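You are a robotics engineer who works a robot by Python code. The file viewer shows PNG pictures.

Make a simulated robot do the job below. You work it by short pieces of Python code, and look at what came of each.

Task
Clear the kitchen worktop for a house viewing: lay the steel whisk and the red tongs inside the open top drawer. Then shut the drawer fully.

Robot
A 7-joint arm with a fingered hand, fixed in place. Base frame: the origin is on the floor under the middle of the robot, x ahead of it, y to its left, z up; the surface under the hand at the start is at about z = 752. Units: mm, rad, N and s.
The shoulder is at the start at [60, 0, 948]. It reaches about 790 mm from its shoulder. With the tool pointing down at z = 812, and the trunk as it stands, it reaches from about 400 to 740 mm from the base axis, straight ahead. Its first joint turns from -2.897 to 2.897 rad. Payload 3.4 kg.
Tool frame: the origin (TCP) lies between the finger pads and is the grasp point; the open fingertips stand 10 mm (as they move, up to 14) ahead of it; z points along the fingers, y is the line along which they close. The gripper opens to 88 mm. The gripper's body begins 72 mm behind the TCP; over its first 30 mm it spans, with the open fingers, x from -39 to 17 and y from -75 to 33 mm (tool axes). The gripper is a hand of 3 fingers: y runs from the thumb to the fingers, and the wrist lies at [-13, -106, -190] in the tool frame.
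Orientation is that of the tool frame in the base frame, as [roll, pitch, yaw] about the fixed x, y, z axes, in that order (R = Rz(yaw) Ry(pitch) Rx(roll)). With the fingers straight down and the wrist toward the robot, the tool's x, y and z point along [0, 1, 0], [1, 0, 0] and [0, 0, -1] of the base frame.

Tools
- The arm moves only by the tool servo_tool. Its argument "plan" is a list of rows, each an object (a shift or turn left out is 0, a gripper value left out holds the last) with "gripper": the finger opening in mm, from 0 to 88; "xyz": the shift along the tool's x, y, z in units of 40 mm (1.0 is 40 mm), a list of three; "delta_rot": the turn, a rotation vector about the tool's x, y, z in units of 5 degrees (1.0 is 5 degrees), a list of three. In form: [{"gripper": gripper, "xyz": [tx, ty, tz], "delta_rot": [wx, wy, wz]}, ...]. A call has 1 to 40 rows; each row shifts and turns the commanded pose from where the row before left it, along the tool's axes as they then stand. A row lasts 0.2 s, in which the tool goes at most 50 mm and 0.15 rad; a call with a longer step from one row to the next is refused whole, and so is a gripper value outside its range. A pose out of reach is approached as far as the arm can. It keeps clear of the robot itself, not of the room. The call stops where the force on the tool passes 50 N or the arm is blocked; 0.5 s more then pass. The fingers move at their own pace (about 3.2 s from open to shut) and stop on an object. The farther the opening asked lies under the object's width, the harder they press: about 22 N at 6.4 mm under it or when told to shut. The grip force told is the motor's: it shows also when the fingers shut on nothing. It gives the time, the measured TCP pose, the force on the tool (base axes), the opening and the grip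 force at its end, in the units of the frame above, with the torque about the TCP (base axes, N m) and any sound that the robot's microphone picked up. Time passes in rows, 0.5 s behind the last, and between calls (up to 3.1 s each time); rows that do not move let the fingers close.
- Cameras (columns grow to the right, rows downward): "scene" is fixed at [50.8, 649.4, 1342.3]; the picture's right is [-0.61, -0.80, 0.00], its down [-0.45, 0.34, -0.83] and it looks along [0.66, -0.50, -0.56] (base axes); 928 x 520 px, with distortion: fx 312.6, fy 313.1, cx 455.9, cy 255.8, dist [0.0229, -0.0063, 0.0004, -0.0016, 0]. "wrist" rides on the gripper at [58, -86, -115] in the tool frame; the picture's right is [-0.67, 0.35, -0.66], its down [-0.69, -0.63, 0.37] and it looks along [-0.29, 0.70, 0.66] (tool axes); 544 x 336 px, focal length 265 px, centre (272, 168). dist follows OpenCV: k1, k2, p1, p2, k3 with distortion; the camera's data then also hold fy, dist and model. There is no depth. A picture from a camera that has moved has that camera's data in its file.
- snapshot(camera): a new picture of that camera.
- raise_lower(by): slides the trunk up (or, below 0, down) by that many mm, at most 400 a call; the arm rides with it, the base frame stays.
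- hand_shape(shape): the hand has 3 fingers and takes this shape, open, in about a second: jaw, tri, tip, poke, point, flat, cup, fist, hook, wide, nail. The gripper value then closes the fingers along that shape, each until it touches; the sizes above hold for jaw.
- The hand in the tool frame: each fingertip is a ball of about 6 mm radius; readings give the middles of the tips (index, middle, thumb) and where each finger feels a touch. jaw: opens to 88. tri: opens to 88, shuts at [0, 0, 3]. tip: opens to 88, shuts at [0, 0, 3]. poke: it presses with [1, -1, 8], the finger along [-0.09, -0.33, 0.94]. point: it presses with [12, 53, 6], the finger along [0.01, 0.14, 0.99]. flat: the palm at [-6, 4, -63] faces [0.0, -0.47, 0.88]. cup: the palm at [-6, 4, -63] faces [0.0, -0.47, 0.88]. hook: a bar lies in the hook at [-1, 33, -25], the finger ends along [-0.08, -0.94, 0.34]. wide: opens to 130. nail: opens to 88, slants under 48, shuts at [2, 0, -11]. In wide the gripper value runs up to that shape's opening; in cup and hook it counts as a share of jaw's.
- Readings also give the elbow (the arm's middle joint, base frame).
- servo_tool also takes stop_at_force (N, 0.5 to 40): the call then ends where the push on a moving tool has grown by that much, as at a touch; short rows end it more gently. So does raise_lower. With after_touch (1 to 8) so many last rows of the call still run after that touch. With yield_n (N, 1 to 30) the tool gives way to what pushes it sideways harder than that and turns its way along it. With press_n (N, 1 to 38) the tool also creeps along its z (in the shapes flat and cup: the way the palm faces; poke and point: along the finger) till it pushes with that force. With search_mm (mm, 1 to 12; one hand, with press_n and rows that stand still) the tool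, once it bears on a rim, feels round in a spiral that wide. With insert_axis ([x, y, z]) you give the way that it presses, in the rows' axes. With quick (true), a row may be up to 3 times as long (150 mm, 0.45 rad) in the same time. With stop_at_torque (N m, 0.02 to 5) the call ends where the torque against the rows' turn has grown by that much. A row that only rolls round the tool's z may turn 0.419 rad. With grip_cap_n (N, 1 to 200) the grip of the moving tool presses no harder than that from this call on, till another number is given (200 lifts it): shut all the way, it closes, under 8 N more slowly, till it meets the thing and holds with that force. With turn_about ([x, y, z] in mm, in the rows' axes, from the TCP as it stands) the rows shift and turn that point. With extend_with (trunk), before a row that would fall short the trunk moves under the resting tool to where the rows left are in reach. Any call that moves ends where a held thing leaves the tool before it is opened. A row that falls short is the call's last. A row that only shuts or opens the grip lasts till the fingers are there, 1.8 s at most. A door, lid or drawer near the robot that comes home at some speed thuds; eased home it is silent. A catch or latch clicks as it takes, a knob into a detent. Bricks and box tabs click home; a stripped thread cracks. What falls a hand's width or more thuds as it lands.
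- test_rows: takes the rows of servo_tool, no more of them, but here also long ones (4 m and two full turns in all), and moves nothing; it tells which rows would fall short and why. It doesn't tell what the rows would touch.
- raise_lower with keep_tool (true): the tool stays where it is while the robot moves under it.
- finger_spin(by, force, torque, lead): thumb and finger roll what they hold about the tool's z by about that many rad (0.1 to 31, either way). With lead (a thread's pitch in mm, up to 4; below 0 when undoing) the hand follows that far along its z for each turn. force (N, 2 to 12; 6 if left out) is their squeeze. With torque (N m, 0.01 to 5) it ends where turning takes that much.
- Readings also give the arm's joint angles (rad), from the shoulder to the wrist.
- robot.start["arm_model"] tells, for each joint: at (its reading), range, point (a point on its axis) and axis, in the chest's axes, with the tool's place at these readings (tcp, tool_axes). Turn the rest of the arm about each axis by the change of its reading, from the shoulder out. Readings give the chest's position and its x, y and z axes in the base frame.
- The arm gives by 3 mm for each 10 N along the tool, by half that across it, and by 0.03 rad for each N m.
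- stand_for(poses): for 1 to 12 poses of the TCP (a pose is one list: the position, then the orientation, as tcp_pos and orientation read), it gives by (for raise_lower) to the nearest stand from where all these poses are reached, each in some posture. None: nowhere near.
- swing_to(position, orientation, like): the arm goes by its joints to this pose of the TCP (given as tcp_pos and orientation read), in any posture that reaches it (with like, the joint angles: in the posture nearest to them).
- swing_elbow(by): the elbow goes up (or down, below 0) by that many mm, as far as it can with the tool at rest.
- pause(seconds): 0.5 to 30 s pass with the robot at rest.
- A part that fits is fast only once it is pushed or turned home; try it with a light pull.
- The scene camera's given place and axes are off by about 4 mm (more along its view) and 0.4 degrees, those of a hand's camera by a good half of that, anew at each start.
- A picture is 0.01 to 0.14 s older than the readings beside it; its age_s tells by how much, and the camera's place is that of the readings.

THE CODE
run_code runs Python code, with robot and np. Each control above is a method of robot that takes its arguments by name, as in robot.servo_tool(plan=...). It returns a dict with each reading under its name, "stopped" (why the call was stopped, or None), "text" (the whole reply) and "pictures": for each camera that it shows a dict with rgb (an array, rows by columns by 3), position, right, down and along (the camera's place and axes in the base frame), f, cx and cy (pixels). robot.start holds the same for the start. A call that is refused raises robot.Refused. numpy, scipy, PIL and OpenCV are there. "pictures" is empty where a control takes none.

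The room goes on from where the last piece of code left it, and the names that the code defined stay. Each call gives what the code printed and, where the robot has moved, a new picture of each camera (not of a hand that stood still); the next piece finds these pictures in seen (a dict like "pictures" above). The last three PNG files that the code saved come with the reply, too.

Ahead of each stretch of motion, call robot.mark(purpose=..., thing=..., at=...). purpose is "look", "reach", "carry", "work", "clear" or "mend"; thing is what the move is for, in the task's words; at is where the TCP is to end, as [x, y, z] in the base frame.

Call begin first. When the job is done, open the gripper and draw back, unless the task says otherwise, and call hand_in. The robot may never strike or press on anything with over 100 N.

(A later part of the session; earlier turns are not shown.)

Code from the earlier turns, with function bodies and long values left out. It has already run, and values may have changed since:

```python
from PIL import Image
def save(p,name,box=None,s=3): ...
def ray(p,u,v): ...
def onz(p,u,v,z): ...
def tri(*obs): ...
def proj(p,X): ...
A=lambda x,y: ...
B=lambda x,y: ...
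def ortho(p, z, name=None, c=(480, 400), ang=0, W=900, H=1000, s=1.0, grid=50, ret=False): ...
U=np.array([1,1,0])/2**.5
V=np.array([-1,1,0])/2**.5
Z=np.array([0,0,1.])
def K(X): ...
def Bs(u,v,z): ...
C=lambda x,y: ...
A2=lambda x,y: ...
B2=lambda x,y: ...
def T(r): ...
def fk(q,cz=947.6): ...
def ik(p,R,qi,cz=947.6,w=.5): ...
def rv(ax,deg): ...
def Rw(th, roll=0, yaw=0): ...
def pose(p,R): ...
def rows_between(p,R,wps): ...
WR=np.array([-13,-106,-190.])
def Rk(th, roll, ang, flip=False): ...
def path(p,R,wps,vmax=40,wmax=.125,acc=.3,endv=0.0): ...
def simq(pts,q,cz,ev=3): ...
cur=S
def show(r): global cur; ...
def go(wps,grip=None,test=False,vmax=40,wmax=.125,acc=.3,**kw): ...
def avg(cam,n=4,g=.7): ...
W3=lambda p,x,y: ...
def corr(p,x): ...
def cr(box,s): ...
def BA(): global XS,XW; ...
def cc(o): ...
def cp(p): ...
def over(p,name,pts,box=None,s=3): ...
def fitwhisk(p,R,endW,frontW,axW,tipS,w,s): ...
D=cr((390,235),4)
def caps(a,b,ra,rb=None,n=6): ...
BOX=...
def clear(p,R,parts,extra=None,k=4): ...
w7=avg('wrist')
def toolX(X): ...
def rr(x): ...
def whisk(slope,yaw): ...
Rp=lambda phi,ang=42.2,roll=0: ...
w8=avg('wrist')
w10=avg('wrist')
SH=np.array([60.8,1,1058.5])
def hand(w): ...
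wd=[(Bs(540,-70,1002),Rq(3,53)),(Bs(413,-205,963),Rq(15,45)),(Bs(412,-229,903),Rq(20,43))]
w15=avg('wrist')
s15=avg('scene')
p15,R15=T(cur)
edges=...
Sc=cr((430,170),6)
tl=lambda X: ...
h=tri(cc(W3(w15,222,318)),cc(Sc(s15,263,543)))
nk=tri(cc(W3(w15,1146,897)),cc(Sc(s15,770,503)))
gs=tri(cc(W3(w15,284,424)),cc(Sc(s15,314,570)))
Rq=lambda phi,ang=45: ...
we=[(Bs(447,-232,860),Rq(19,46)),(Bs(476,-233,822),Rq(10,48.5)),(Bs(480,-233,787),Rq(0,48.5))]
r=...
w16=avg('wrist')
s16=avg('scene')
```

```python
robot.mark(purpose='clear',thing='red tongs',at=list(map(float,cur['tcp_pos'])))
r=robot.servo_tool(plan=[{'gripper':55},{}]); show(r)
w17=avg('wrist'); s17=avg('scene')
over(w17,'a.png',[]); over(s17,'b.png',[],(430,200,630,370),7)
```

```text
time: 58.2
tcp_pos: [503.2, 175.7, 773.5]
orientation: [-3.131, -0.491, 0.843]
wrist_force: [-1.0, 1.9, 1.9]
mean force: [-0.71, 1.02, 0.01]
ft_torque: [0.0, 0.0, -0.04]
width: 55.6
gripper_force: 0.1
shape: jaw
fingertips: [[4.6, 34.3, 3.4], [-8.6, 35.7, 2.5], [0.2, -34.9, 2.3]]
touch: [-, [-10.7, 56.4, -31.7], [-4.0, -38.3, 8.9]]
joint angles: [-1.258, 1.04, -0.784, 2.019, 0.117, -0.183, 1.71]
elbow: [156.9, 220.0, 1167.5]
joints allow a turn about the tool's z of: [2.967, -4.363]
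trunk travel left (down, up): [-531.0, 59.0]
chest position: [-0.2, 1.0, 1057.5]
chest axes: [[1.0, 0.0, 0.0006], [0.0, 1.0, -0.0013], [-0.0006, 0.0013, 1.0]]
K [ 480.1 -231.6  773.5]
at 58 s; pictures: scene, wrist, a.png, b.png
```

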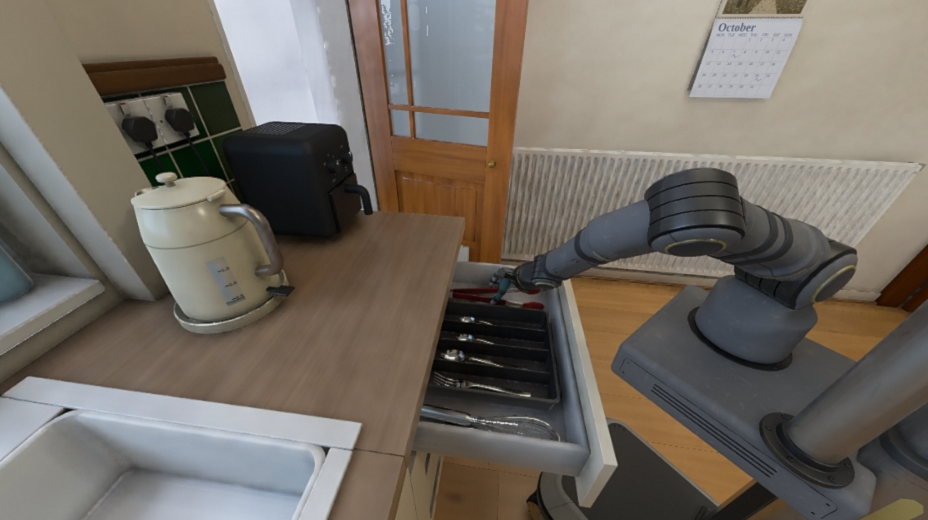

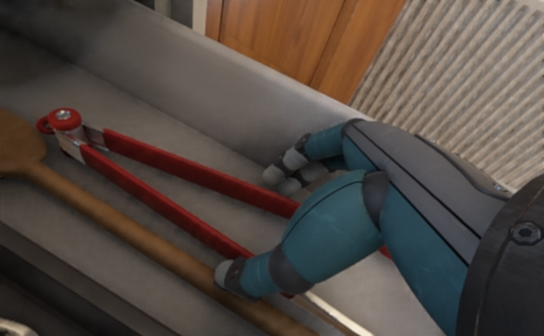

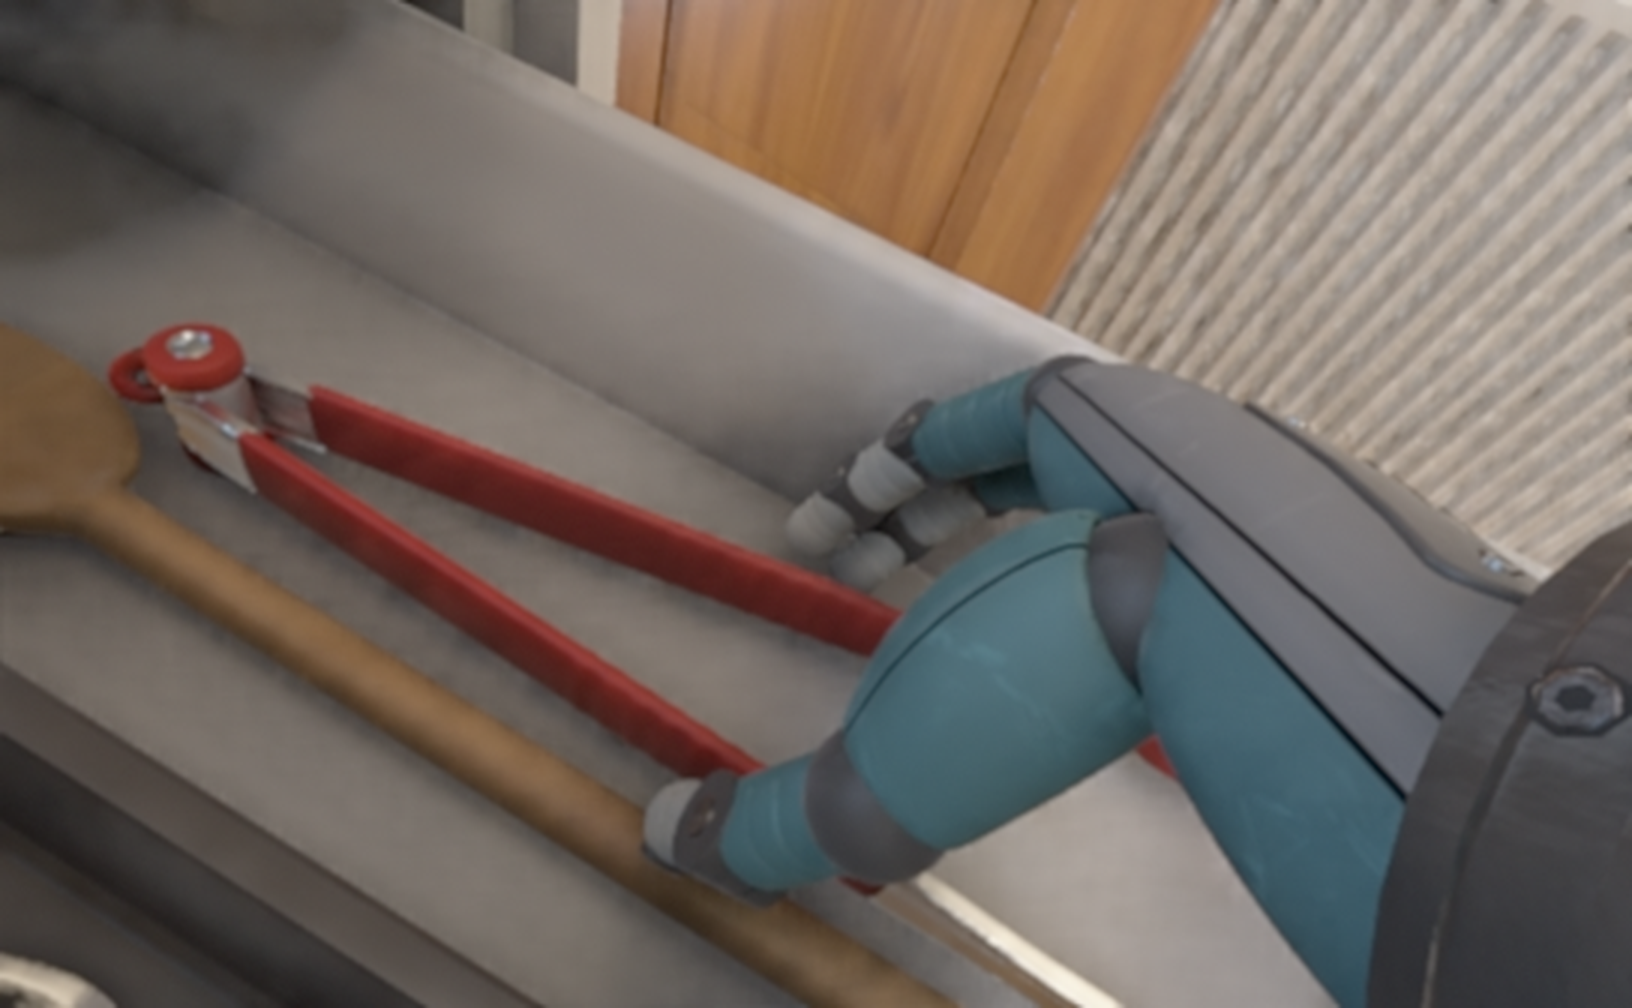

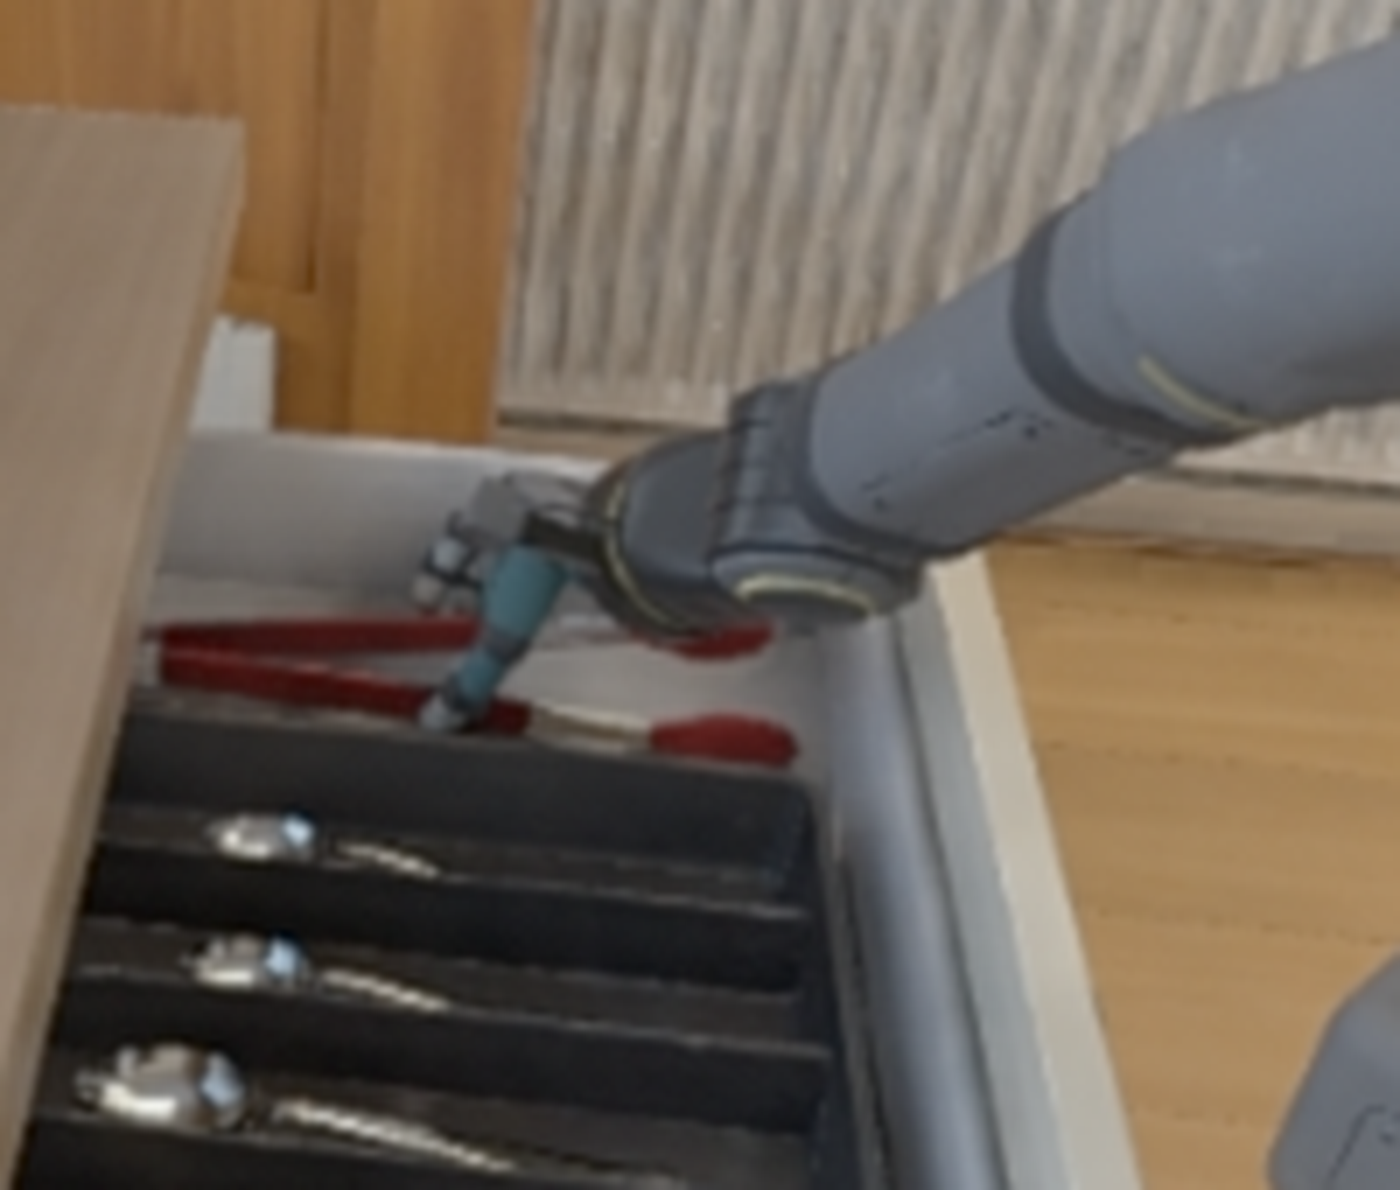

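```python
# neighbouring door knob and frame from three wrist views
print('knob base',K(tri(cc(W3(w7,1168,347)),cc(W3(w8,1112,162)),cc(W3(w10,1088,137)))[0]))
print('frame corner',K(tri(cc(W3(w7,1167,186)),cc(W3(w8,1104,41)),cc(W3(w10,1072,15)))[0]))
print('end panel',[K(tri(cc(W3(w15,*a)),cc(W3(w16,*b)))[0]) for a,b in (((300,250),(618,60)),)])
for p_,px in ((w15,(312,150)),(w16,(618,50)),(w15,(272,150)),(w16,(578,40))):
    o,d=ray(*cc(W3(p_,*px))); print([K(o+d*(v-o@V)/(d@V)) for v in (-330,-350)])
print('panel bottom',[K((lambda o,d:o+d*(196-o@V)/(d@V))(*ray(*cc(D(s17,806,1090)))))])
Rd=np.array([[0,1,0],[1,0,0],[0,0,-1.]])
Rn=lambda yaw,lean: rv(V,-lean)@rv(Z,yaw)@Rd
BOX['panel']=(301,320,-328,198,715,868); BOX['knob']=(268,305,-85,-45,775,825); BOX['Rwall']=(320,800,-302,-289,740,828); BOX['tray']=(345,700,-165,78,752,794)
p,R=T(cur)
Rpush=Rn(75,13)
wf=[(Bs(478,-228,815),R),(Bs(455,-226,895),Rn(-25,20)),(Bs(390,-226,920),Rn(15,5)),(Bs(315,-222,915),Rn(55,3)),(Bs(255,-215,870),Rn(73,10)),(Bs(252,-213,768),Rpush)]
pts=go(wf,test=True,vmax=38,wmax=.135)
for w in pts: print(K(w[0]),clear(w[0],w[1],hand(50),None,2),np.linalg.norm(w[0]+w[1]@WR-SH).round(),(w[0]+w[1]@np.array([67,-108,-136])).round())
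q=simq(pts,cur['joint angles'],1058,4)
H=hand(14); lead={k:float(((v[:,:3]@Rpush.T)@U+v[:,3]).max().round(1)) for k,v in H.items()}; print(lead, K(Rpush@H['fing'][-1,:3]))
print([c for c in clear(Bs(578,-213,768),Rpush,H,None,60) if c[2]=='top'])
print(robot.test_rows(plan=rows_between(p,R,wf+[(Bs(590,-213,768),Rpush)]))['text'])
```

```text
knob base [598.1 552.3 808.9]
frame corner [600.8 920.3 783.5]
end panel [array([ 561.2, -292.5,  838.6])]
[array([ 586. , -330. ,  833.1]), array([ 600.5, -350. ,  811.8])]
[array([ 587.9, -330. ,  823.1]), array([ 600.6, -350. ,  814. ])]
[array([ 598. , -330. ,  822.5]), array([ 613.8, -350. ,  800.1])]
[array([ 599.2, -330. ,  821. ]), array([ 613.2, -350. ,  811.7])]
panel bottom [array([300.5, 196. , 719.1])]
24 rows: every row is in reach
fingertips at the last pose, as now bent (base frame): [[334.0, 62.0, 769.0], [347.0, 58.0, 770.0], [320.0, -5.0, 757.0]]
[ 480.  -230.8  780.7] [(4, 'fing', 'Rwall'), (5, 'thumb', 'spoon')] 360.0 [419. 243. 933.]
[ 479.2 -229.1  798.9] [(6, 'fing', 'Rwall'), (23, 'thumb', 'spoon')] 354.0 [418. 244. 951.]
[ 476.5 -227.5  828. ] [(16, 'fing', 'Rwall'), (40, 'thumb', 'tray')] 344.0 [414. 243. 980.]
[ 468.8 -226.6  862.9] [(37, 'fing', 'Rwall'), (67, 'thumb', 'tray')] 330.0 [ 401.  242. 1009.]
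[ 460.2 -226.1  887. ] [(58, 'fing', 'Rwall'), (88, 'thumb', 'tray')] 319.0 [ 386.  239. 1026.]
[ 450.  -226.   899.1] [(70, 'fing', 'Rwall'), (99, 'thumb', 'tray')] 309.0 [ 371.  229. 1034.]
[ 439.3 -226.   906.3] [(78, 'fing', 'Rwall'), (102, 'thumb', 'panel')] 300.0 [ 358.  217. 1039.]
[ 428.5 -226.   911.9] [(83, 'fing', 'Rwall'), (93, 'thumb', 'panel')] 294.0 [ 345.  203. 1043.]
[ 417.2 -226.   916. ] [(82, 'thumb', 'panel'), (88, 'fing', 'Rwall')] 288.0 [ 333.  188. 1047.]
[ 405.3 -226.   918.8] [(71, 'thumb', 'panel'), (91, 'fing', 'Rwall')] 283.0 [ 321.  170. 1049.]
[ 392.1 -226.   920. ] [(60, 'thumb', 'panel'), (88, 'thumb', 'fwall')] 276.0 [ 308.  148. 1050.]
[ 378.6 -225.9  919.9] [(51, 'thumb', 'panel'), (84, 'thumb', 'fwall')] 270.0 [ 295.  124. 1050.]
[ 365.9 -225.4  919.4] [(44, 'thumb', 'panel'), (82, 'thumb', 'fwall')] 267.0 [ 285.   99. 1049.]
[ 353.  -224.6  918.6] [(41, 'thumb', 'panel'), (74, 'fing', 'panel')] 266.0 [ 276.   74. 1049.]
[ 339.  -223.7  917.4] [(40, 'thumb', 'panel'), (63, 'fing', 'panel')] 267.0 [ 269.   49. 1048.]
[ 322.6 -222.5  915.8] [(39, 'thumb', 'panel'), (51, 'fing', 'panel')] 268.0 [ 261.   22. 1046.]
[ 301.7 -220.8  911.1] [(37, 'fing', 'panel'), (43, 'thumb', 'panel')] 264.0 [ 251.   -8. 1039.]
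[ 277.1 -218.1  897.6] [(24, 'fing', 'panel'), (51, 'thumb', 'panel')] 256.0 [ 235.  -41. 1019.]
[ 255.3 -215.1  871.9] [(9, 'fing', 'panel'), (51, 'fing', 'fwall')] 252.0 [222. -70. 984.]
[ 253.1 -213.8  836.1] [(3, 'fing', 'panel'), (31, 'fing', 'fwall')] 256.0 [219. -76. 944.]
[ 252.3 -213.3  807.5] [(4, 'fing', 'panel'), (26, 'fing', 'fwall')] 263.0 [218. -78. 913.]
[ 252.1 -213.1  786.6] [(4, 'fing', 'panel'), (23, 'fing', 'fwall')] 271.0 [217. -78. 891.]
[ 252.  -213.   773.5] [(4, 'fing', 'panel'), (23, 'fing', 'fwall')] 276.0 [217. -79. 878.]
[ 252. -213.  768.] [(4, 'fing', 'panel'), (23, 'fing', 'fwall')] 278.0 [217. -79. 872.]
0 [ 480.  -230.8  780.7] [-1.28  1.02 -0.8   2.04  0.12 -0.17  1.71] 0.0 elb [ 153.  216. 1174.]
4 [ 460.2 -226.1  887. ] [-1.51  0.68 -1.08  2.21 -0.12 -0.05  1.47] 0.0 elb [ 102.  173. 1251.]
8 [ 417.2 -226.   916. ] [-1.47  0.29 -1.15  2.34 -0.57 -0.08  1.08] 0.0 elb [ 102.   82. 1304.]
12 [ 365.9 -225.4  919.4] [-1.09  0.02 -0.98  2.43 -1.66 -0.29  1.38] 0.0 elb [  98.    8. 1318.]
16 [ 301.7 -220.8  911.1] [-0.92  0.07 -1.11  2.45 -1.95 -0.78  0.97] 0.0 elb [ 106.    6. 1317.]
20 [ 252.3 -213.3  807.5] [-0.39  0.69 -0.78  2.45 -1.53 -1.29  0.07] 0.0 elb [ 241.   46. 1244.]
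23 [ 252. -213.  768.] [-0.31  0.86 -0.67  2.39 -1.42 -1.33 -0.04] 0.0 elb [ 273.   43. 1208.]
{'fing': 37.2, 'thumb': -3.7, 'palm': 20.3, 'wrist': -39.1, 'cam': -117.0} [29.2  9.4 34.5]
[(8, 'palm', 'top'), (18, 'fing', 'top'), (38, 'thumb', 'top'), (43, 'wrist', 'top'), (121, 'cam', 'top')]
every row is in reach
fingertips at the last pose, as now bent (base frame): [[573.0, 300.0, 770.0], [587.0, 297.0, 771.0], [560.0, 234.0, 758.0]]
at 58 s; pictures: scene, wrist
```

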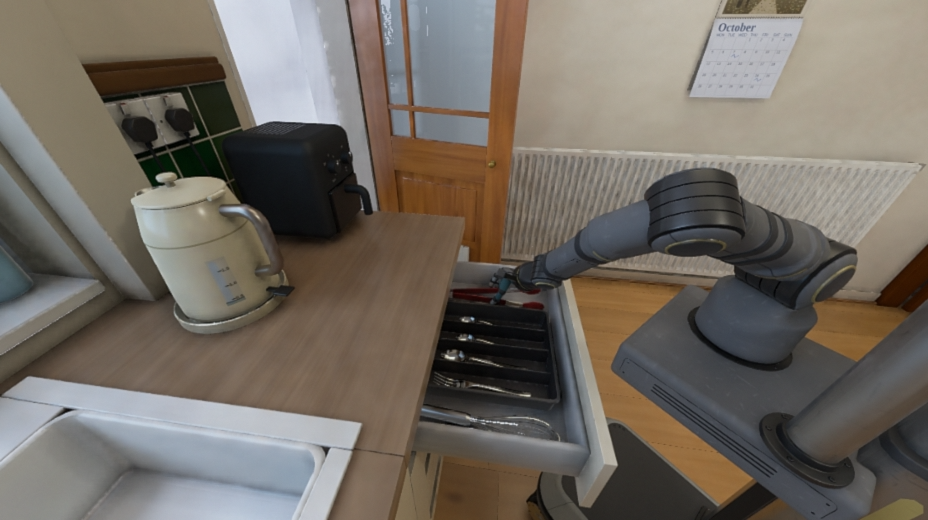

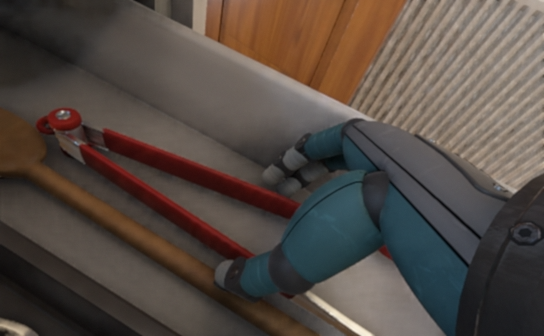

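```python
def qs(pts,q):
    out=[];q=np.array(q,float)
    for w in pts: q,e=ik(w[0],w[1],q,1058,2); out.append(q)
    return np.array(out)
cands={}
for n,(R2_,R3_,R4_) in {'a':(Rn(-25,20),Rn(15,5),Rn(55,3)),'b':(Rn(-35,10),Rn(5,-8),Rn(52,-3)),'c':(Rn(-20,28),Rn(20,15),Rn(58,6))}.items():
    wf=[(Bs(478,-228,815),R),(Bs(458,-228,895),R2_),(Bs(392,-230,925),R3_),(Bs(315,-228,922),R4_),(Bs(253,-222,876),Rn(73,9)),(Bs(251,-218,768),Rpush)]
    pts=path(p,R,wf,36,.135); Q=qs(pts,cur['joint angles']); cands[n]=wf
    print(n,len(pts),np.abs(np.diff(Q,axis=0)).max(0).round(2),np.abs(np.diff(Q,axis=0)).sum(0).round(2),Q[-1].round(2),Q[:,3].max().round(2),min(clear(w[0],w[1],hand(14),None,1) for w in pts[8:]))
    print(robot.test_rows(plan=rows_between(p,R,pts+[(Bs(580,-218,768),Rpush)]))['text'][:150])
```

```text
a 25 [0.34 0.19 0.31 0.05 0.46 0.16 0.29] [1.53 1.83 1.37 0.54 2.68 1.42 2.78] [-0.23  0.83 -0.62  2.38 -1.46 -1.28 -0.04] 2.47 [(11, 'fing', 'panel')]
every row is in reach
fingertips at the last pose, as now bent (base frame): [[570.0, 290.0, 770.0], [584.0, 286.0, 771.0], [557.0, 223.0, 758.0]]
b 26 [0.8  0.18 0.78 0.06 0.36 0.32 0.52] [2.63 1.8  2.14 0.67 2.6  2.26 4.71] [ 1.03  0.78  0.52  2.38  1.07  0.53 -3.  ] 2.47 [(11, 'fing', 'panel')]
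every row is in reach
fingertips at the last pose, as now bent (base frame): [[570.0, 290.0, 770.0], [584.0, 286.0, 771.0], [557.0, 223.0, 758.0]]
c 24 [0.22 0.16 0.17 0.08 0.2  0.13 0.23] [1.44 1.38 1.45 0.66 2.34 1.39 1.73] [-0.41  0.94 -0.77  2.38 -1.37 -1.44 -0.02] 2.48 [(11, 'fing', 'panel')]
every row is in reach
fingertips at the last pose, as now bent (base frame): [[570.0, 290.0, 770.0], [584.0, 286.0, 770.0], [557.0, 223.0, 758.0]]
at 58 s; pictures: scene, wrist
```

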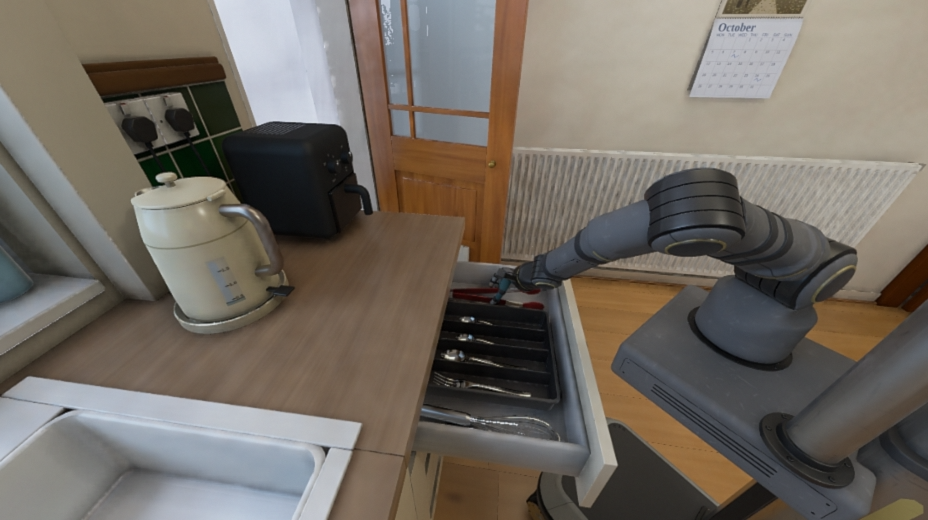

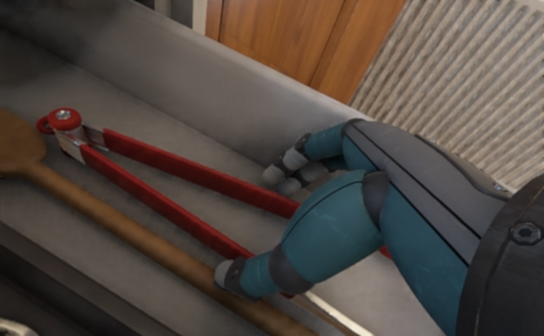

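```python
wf=cands['c']; p,R=T(cur)
pts=path(p,R,wf,32,.125,.22); pts[4][2]=14
robot.mark(purpose='reach',thing='top drawer',at=list(map(float,wf[-1][0])))
r=robot.servo_tool(plan=rows_between(p,R,pts)); show(r)
w18=avg('wrist'); s18=avg('scene')
over(w18,'a.png',[]); over(s18,'b.png',[],(400,220,680,500),5)
```

```text
time: 64.6
tcp_pos: [332.3, 22.7, 766.1]
orientation: [2.948, 0.112, 2.867]
wrist_force: [0.0, -0.7, 0.4]
ft_torque: [0.0, 0.0, 0.02]
width: 13.2
gripper_force: 0.0
shape: jaw
fingertips: [[5.1, 12.6, 4.4], [-9.1, 12.7, 3.7], [-0.3, -13.7, 2.3]]
joint angles: [-0.377, 0.927, -0.744, 2.367, -1.386, -1.405, -0.016]
elbow: [275.7, 62.1, 1193.3]
joints allow a turn about the tool's z of: [0.524, -3.665]
trunk travel left (down, up): [-531.0, 59.0]
chest position: [-1.1, -0.2, 1058.5]
chest axes: [[1.0, 0.0, 0.0002], [0.0, 1.0, -0.0006], [-0.0002, 0.0006, 1.0]]
K [ 251.  -218.9  766.1]
at 65 s; pictures: scene, wrist, a.png, b.png
```

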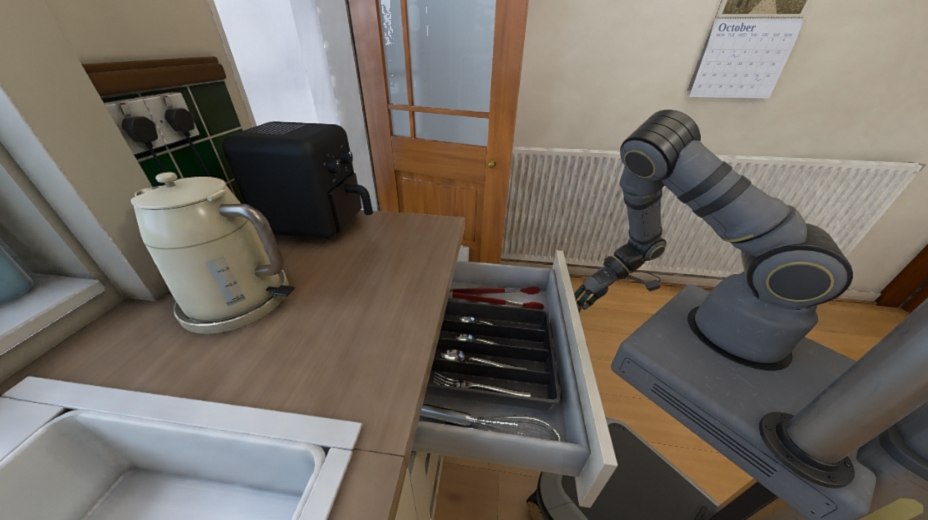

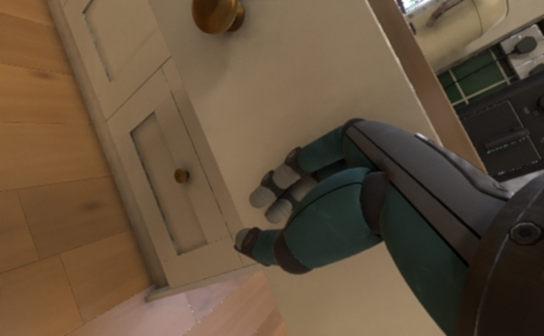

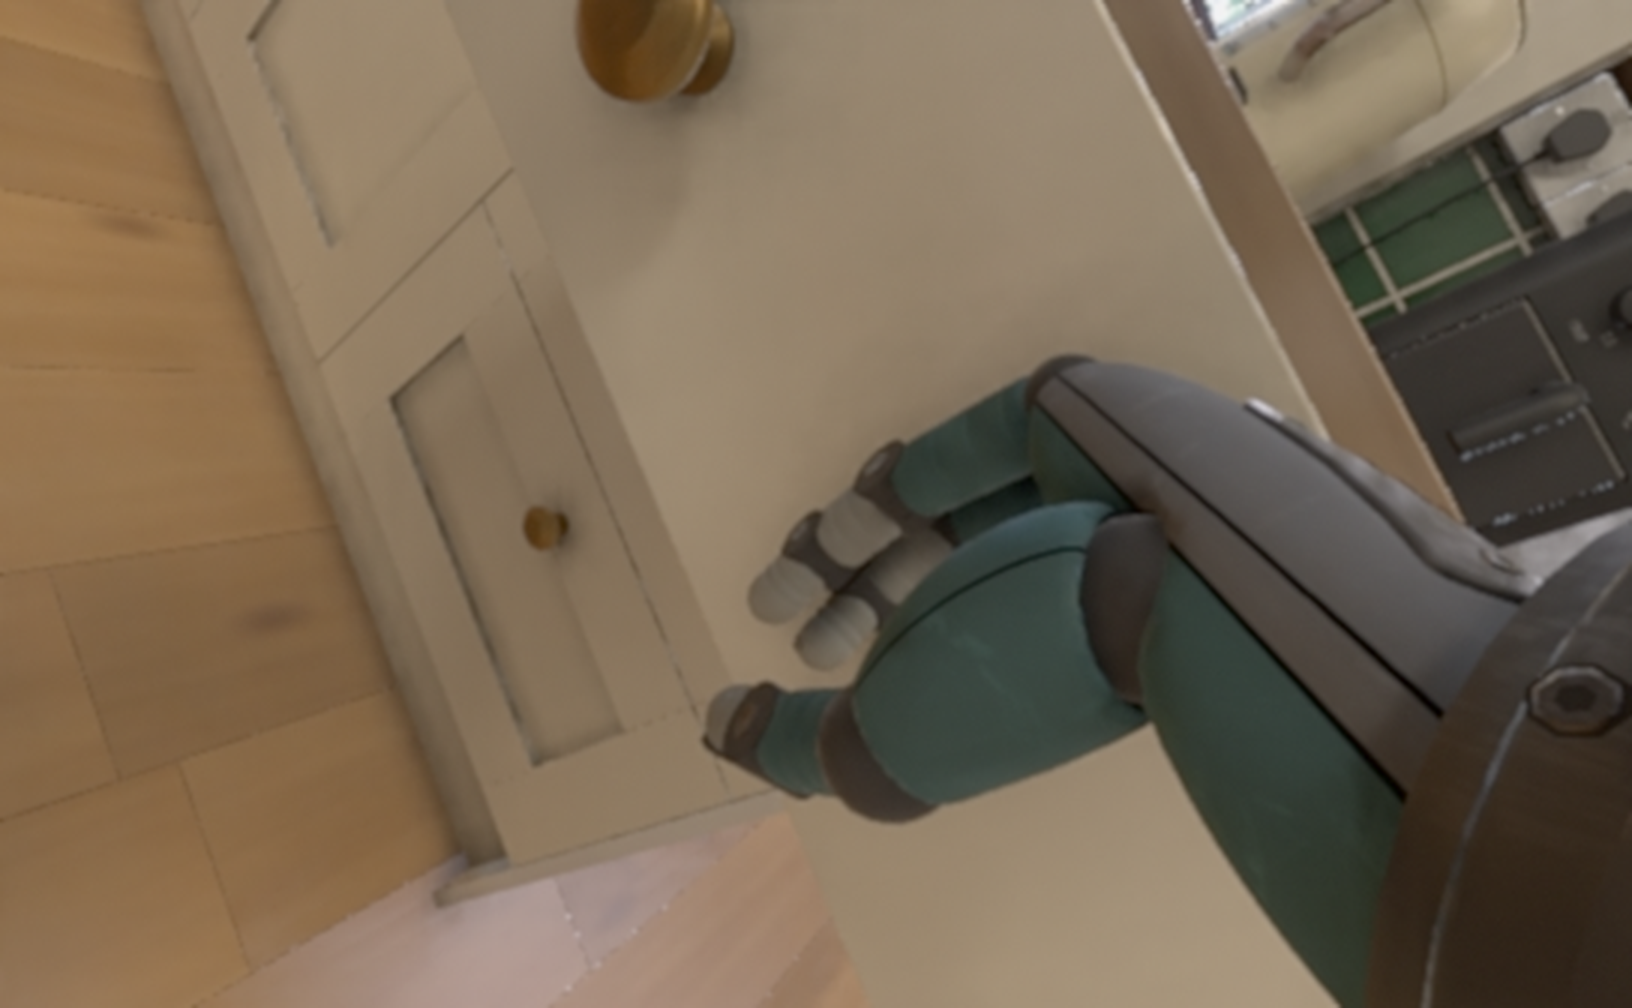

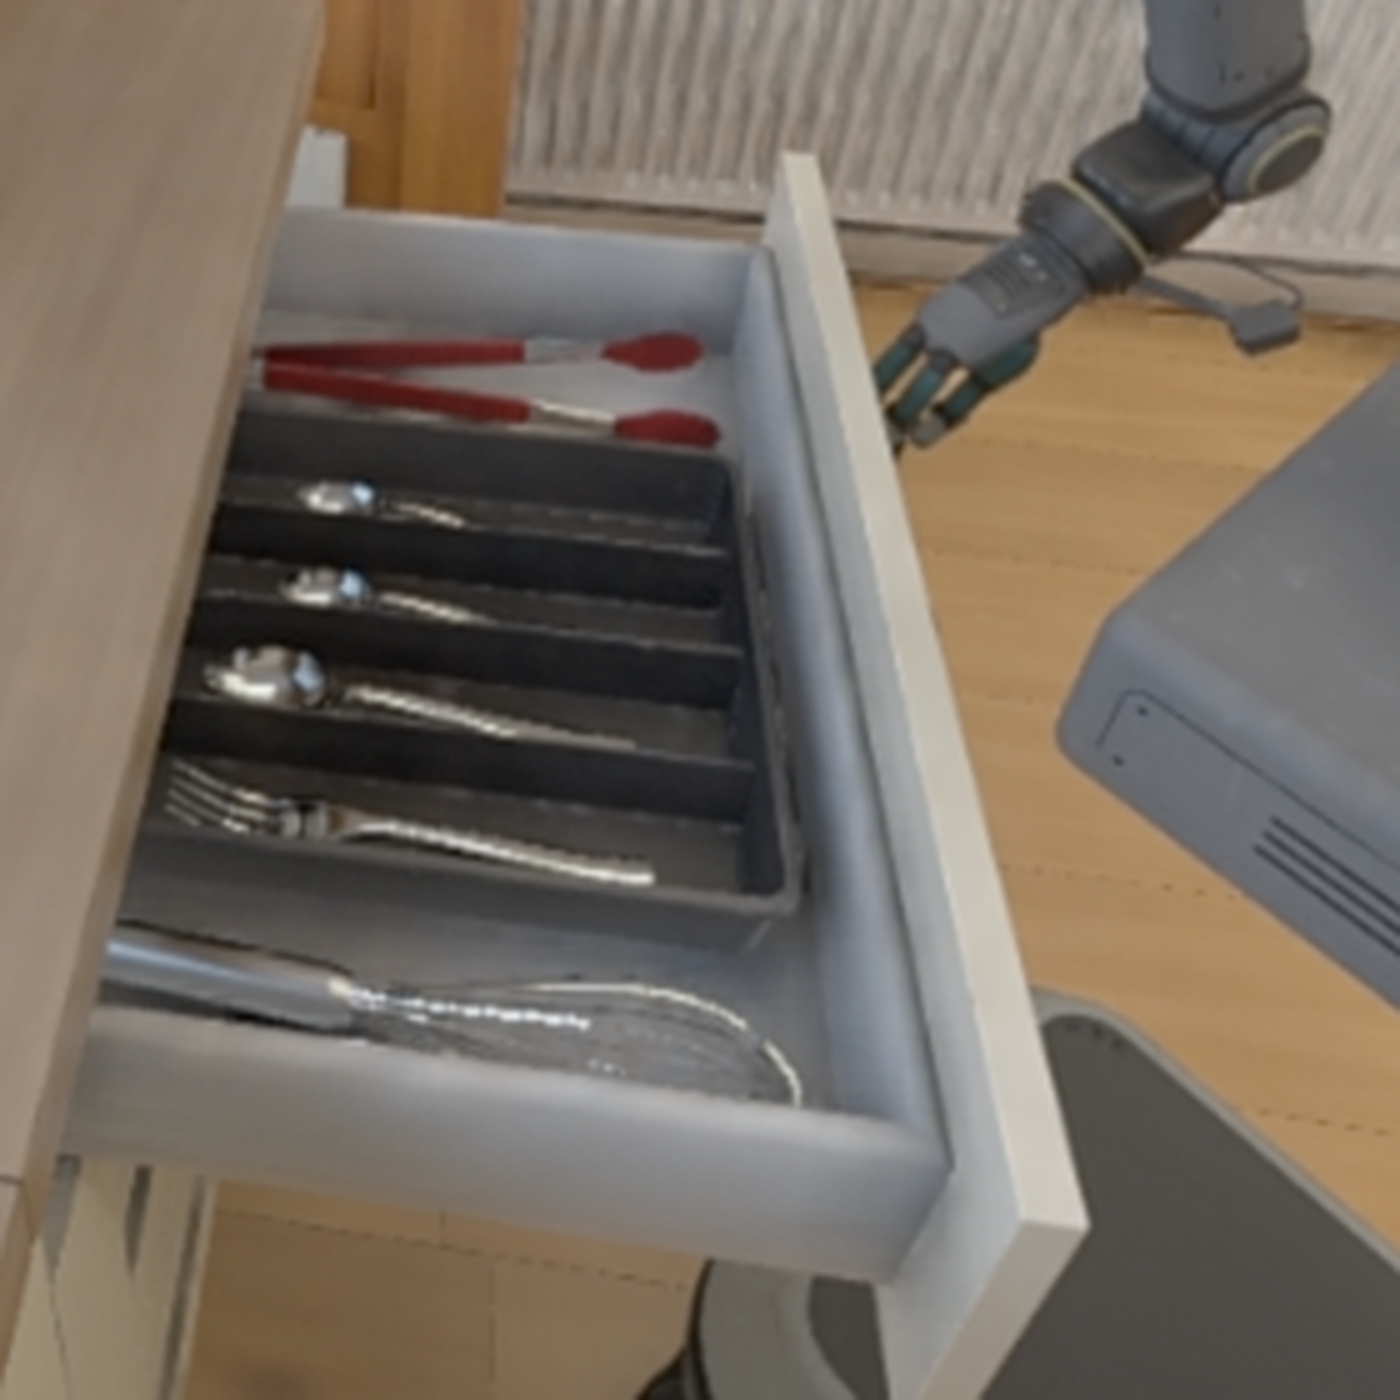

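```python
p,R=T(cur)
steps=[4,5,5,6,9,13,17]+[19]*10+[16,12,8,5]
pts=[(p+d*U,R) for d in np.cumsum(steps)]; print(K(pts[-1][0]))
rows=rows_between(p,R,pts); t=robot.test_rows(plan=rows)['text']; print(t)
robot.mark(purpose='work',thing='top drawer',at=list(map(float,Bs(562,-219,766))))
if t.startswith('every'): r=robot.servo_tool(plan=rows); show(r)
```

```text
[ 541.  -218.9  766.1]
every row is in reach
fingertips at the last pose, as now bent (base frame): [[537.0, 243.0, 766.0], [550.0, 240.0, 768.0], [535.0, 216.0, 762.0]]
time: 69.4
tcp_pos: [536.7, 228.8, 766.0]
orientation: [2.945, 0.115, 2.868]
wrist_force: [-0.2, -1.0, -0.3]
ft_torque: [0.03, -0.01, 0.01]
width: 14.3
gripper_force: 0.2
shape: jaw
fingertips: [[5.1, 12.6, 4.4], [-8.8, 15.1, 3.4], [-0.3, -13.7, 2.3]]
touch: [-, [-13.1, 44.5, -25.0], -]
joint angles: [-0.604, 1.093, -0.511, 1.534, -1.288, -0.97, 0.749]
elbow: [267.4, 125.0, 1151.8]
joints allow a turn about the tool's z of: [3.316, -1.222]
trunk travel left (down, up): [-531.0, 59.0]
chest position: [1.3, 0.8, 1059.1]
chest axes: [[1.0, 0.0001, 0.0], [-0.0001, 1.0, -0.0008], [0.0, 0.0008, 1.0]]
K [ 541.3 -217.7  766. ]
at 69 s; pictures: scene, wrist
```

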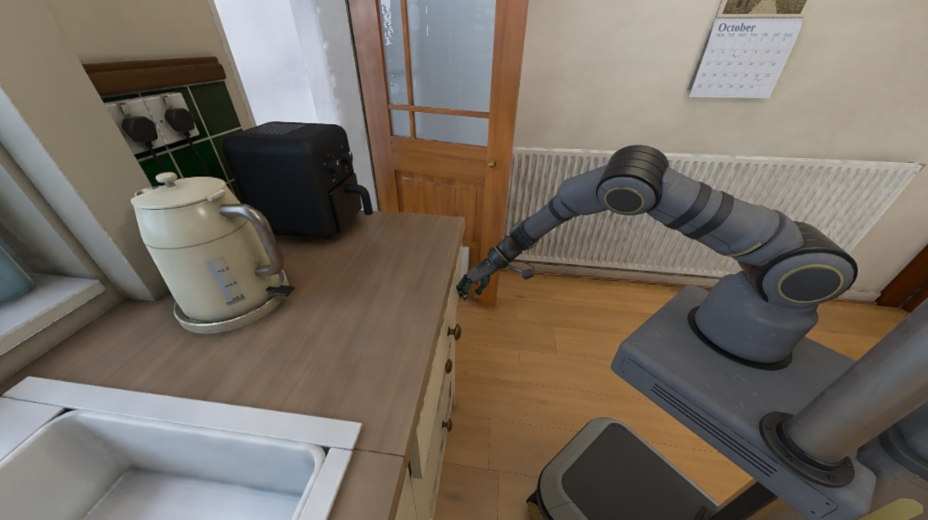

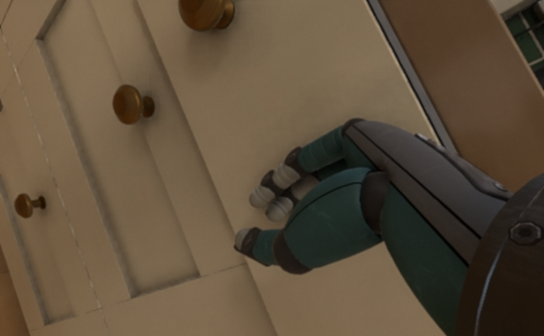

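```python
p,R=T(cur); print('face',K(p+R@np.array([-13.1,44.5,-25])))
w19=avg('wrist')
rows=rows_between(p,R,[(p+3*i*U,R) for i in range(1,12)])
r=robot.servo_tool(plan=rows,stop_at_force=14); show(r)
w20=avg('wrist'); s20=avg('scene')
over(w20,'a.png',[]); over(s20,'b.png',[],(360,220,540,520),4)
```

```text
face [ 579.6 -206.8  800.5]
time: 72.3
tcp_pos: [555.1, 243.0, 768.8]
orientation: [2.933, 0.122, 2.867]
wrist_force: [-7.2, -8.6, 0.6]
ft_torque: [0.25, -0.26, 0.12]
width: 13.1
gripper_force: 0.1
shape: jaw
fingertips: [[5.1, 12.6, 4.4], [-9.0, 11.6, 2.8], [-0.3, -13.7, 2.3]]
touch: [-, [-10.8, 42.2, -25.6], -]
joint angles: [-0.592, 1.145, -0.501, 1.414, -1.311, -0.949, 0.82]
elbow: [277.5, 127.8, 1140.0]
joints allow a turn about the tool's z of: [2.967, -0.873]
trunk travel left (down, up): [-532.0, 58.0]
chest position: [-1.2, -1.5, 1057.9]
chest axes: [[1.0, 0.0, 0.0007], [0.0, 1.0, -0.0001], [-0.0007, 0.0001, 1.0]]
heard: click
stopped in row 11: the force on the tool changed by as much as was asked; the commanded pose now lies on the row's line, as far along as the tool got
K [ 564.3 -220.7  768.8]
at 72 s; pictures: scene, wrist, a.png, b.png
```

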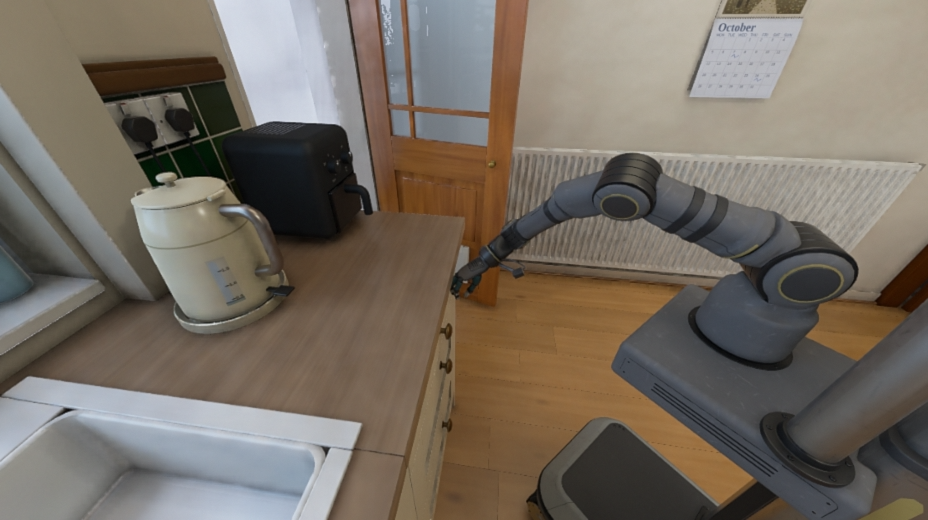

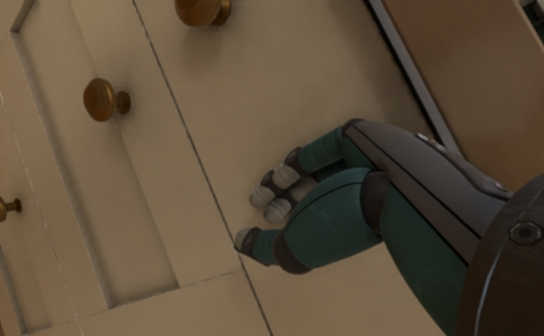

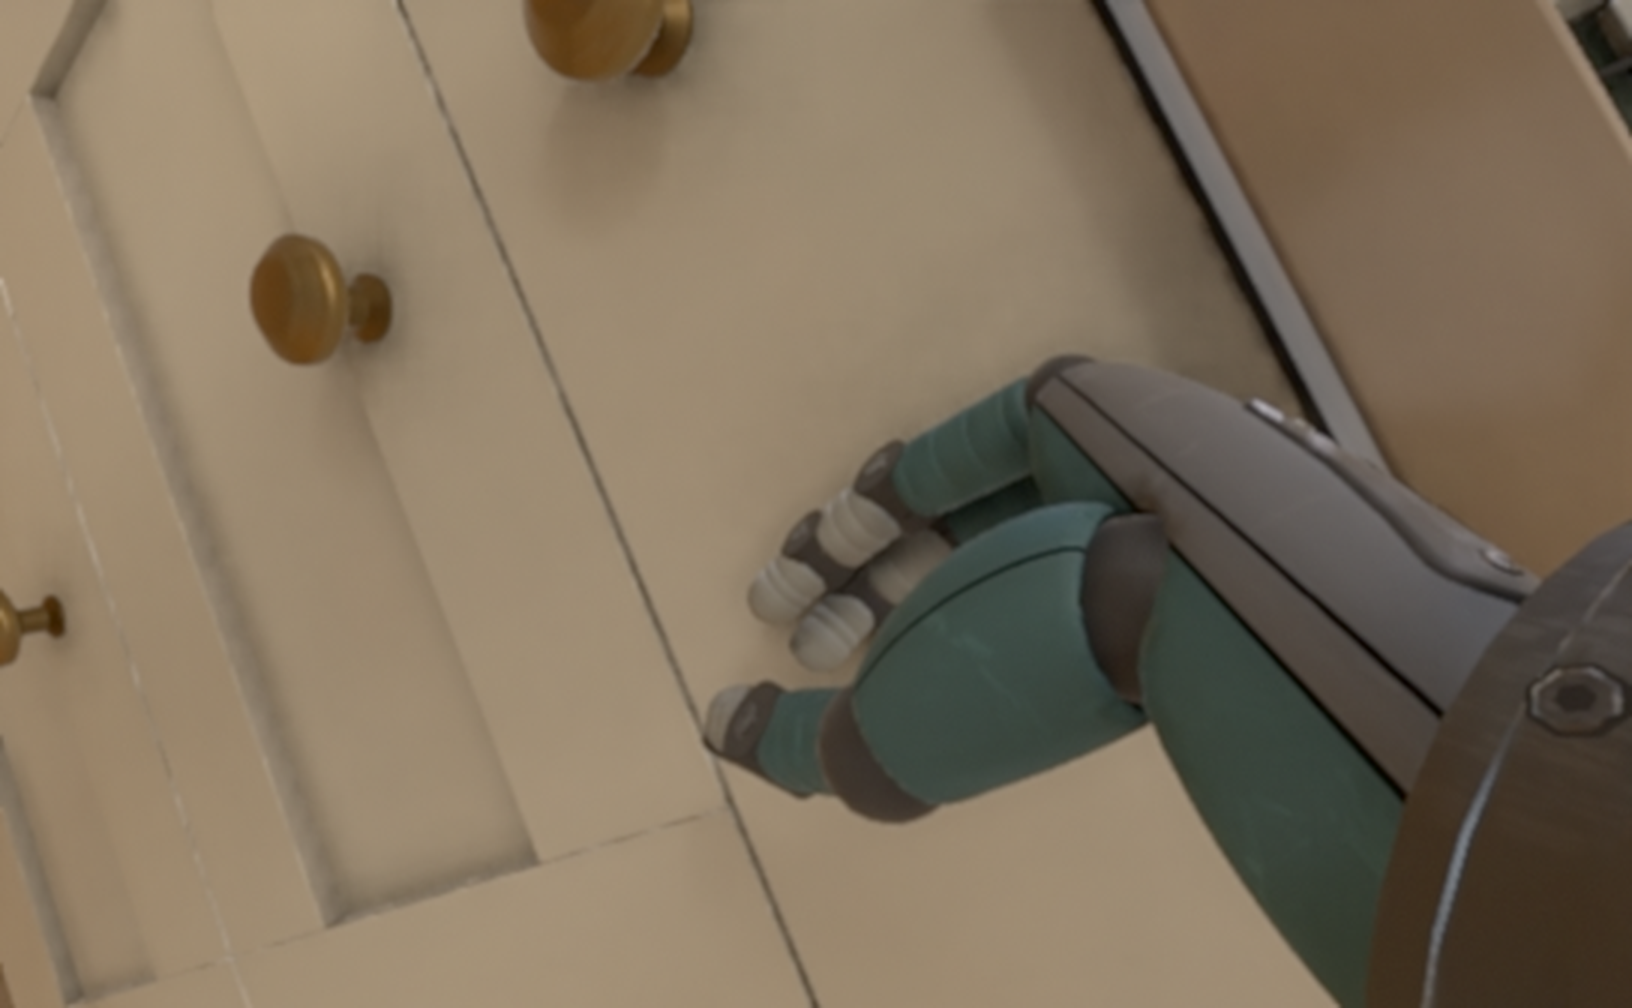

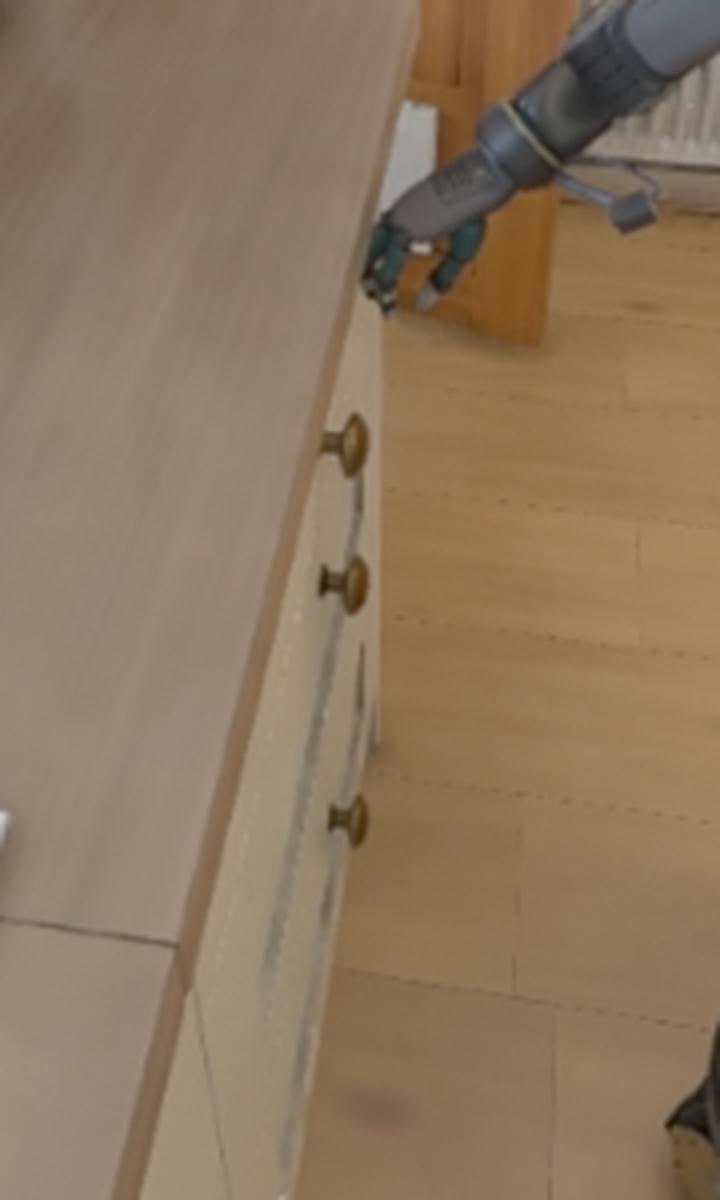

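```python
p,R=T(cur)
end=p+Bs(-130,0,50)
pts=path(p,R,[(p+Bs(-50,0,6),R),(end,R)],30,.1,.3); pts[2][2]=88
robot.mark(purpose='clear',thing='top drawer',at=list(map(float,end)))
r=robot.servo_tool(plan=rows_between(p,R,pts)+[{'gripper':88}]); show(r)
w21=avg('wrist'); s21=avg('scene')
over(w21,'a.png',[])
Image.fromarray(np.hstack([np.array(Image.fromarray(s['rgb'].astype('uint8')).crop((380,300,480,520)).resize((500,1100),Image.LANCZOS)) for s in (s20,s21)])).save('b.png')
for px in ((368,443),(369,584),(368,821)):
    o,d=ray(*cc(cr((360,220),4)(s20,*px))); print('knob face',K(o+d*(-65-o@V)/(d@V)))
```

```text
time: 74.5
tcp_pos: [465.3, 157.5, 819.5]
orientation: [2.943, 0.117, 2.866]
wrist_force: [-0.3, -0.1, -0.9]
ft_torque: [0.03, 0.01, 0.02]
width: 82.6
gripper_force: 0.1
shape: jaw
fingertips: [[5.3, 48.8, 1.4], [-9.7, 50.6, 4.4], [-0.1, -51.1, 1.4]]
joint angles: [-0.604, 0.768, -0.6, 2.002, -1.365, -1.066, 0.546]
elbow: [236.5, 98.3, 1224.0]
joints allow a turn about the tool's z of: [4.712, -4.887]
trunk travel left (down, up): [-532.0, 58.0]
chest position: [-0.4, 1.0, 1059.2]
chest axes: [[1.0, 0.0, 0.0002], [0.0, 1.0, -0.0008], [-0.0002, 0.0008, 1.0]]
K [ 440.4 -217.6  819.5]
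knob face [568.2 -65.  798.4]
knob face [567.6 -65.  671.8]
knob face [568.2 -65.  391.1]
at 75 s; pictures: scene, wrist, a.png, b.png
```

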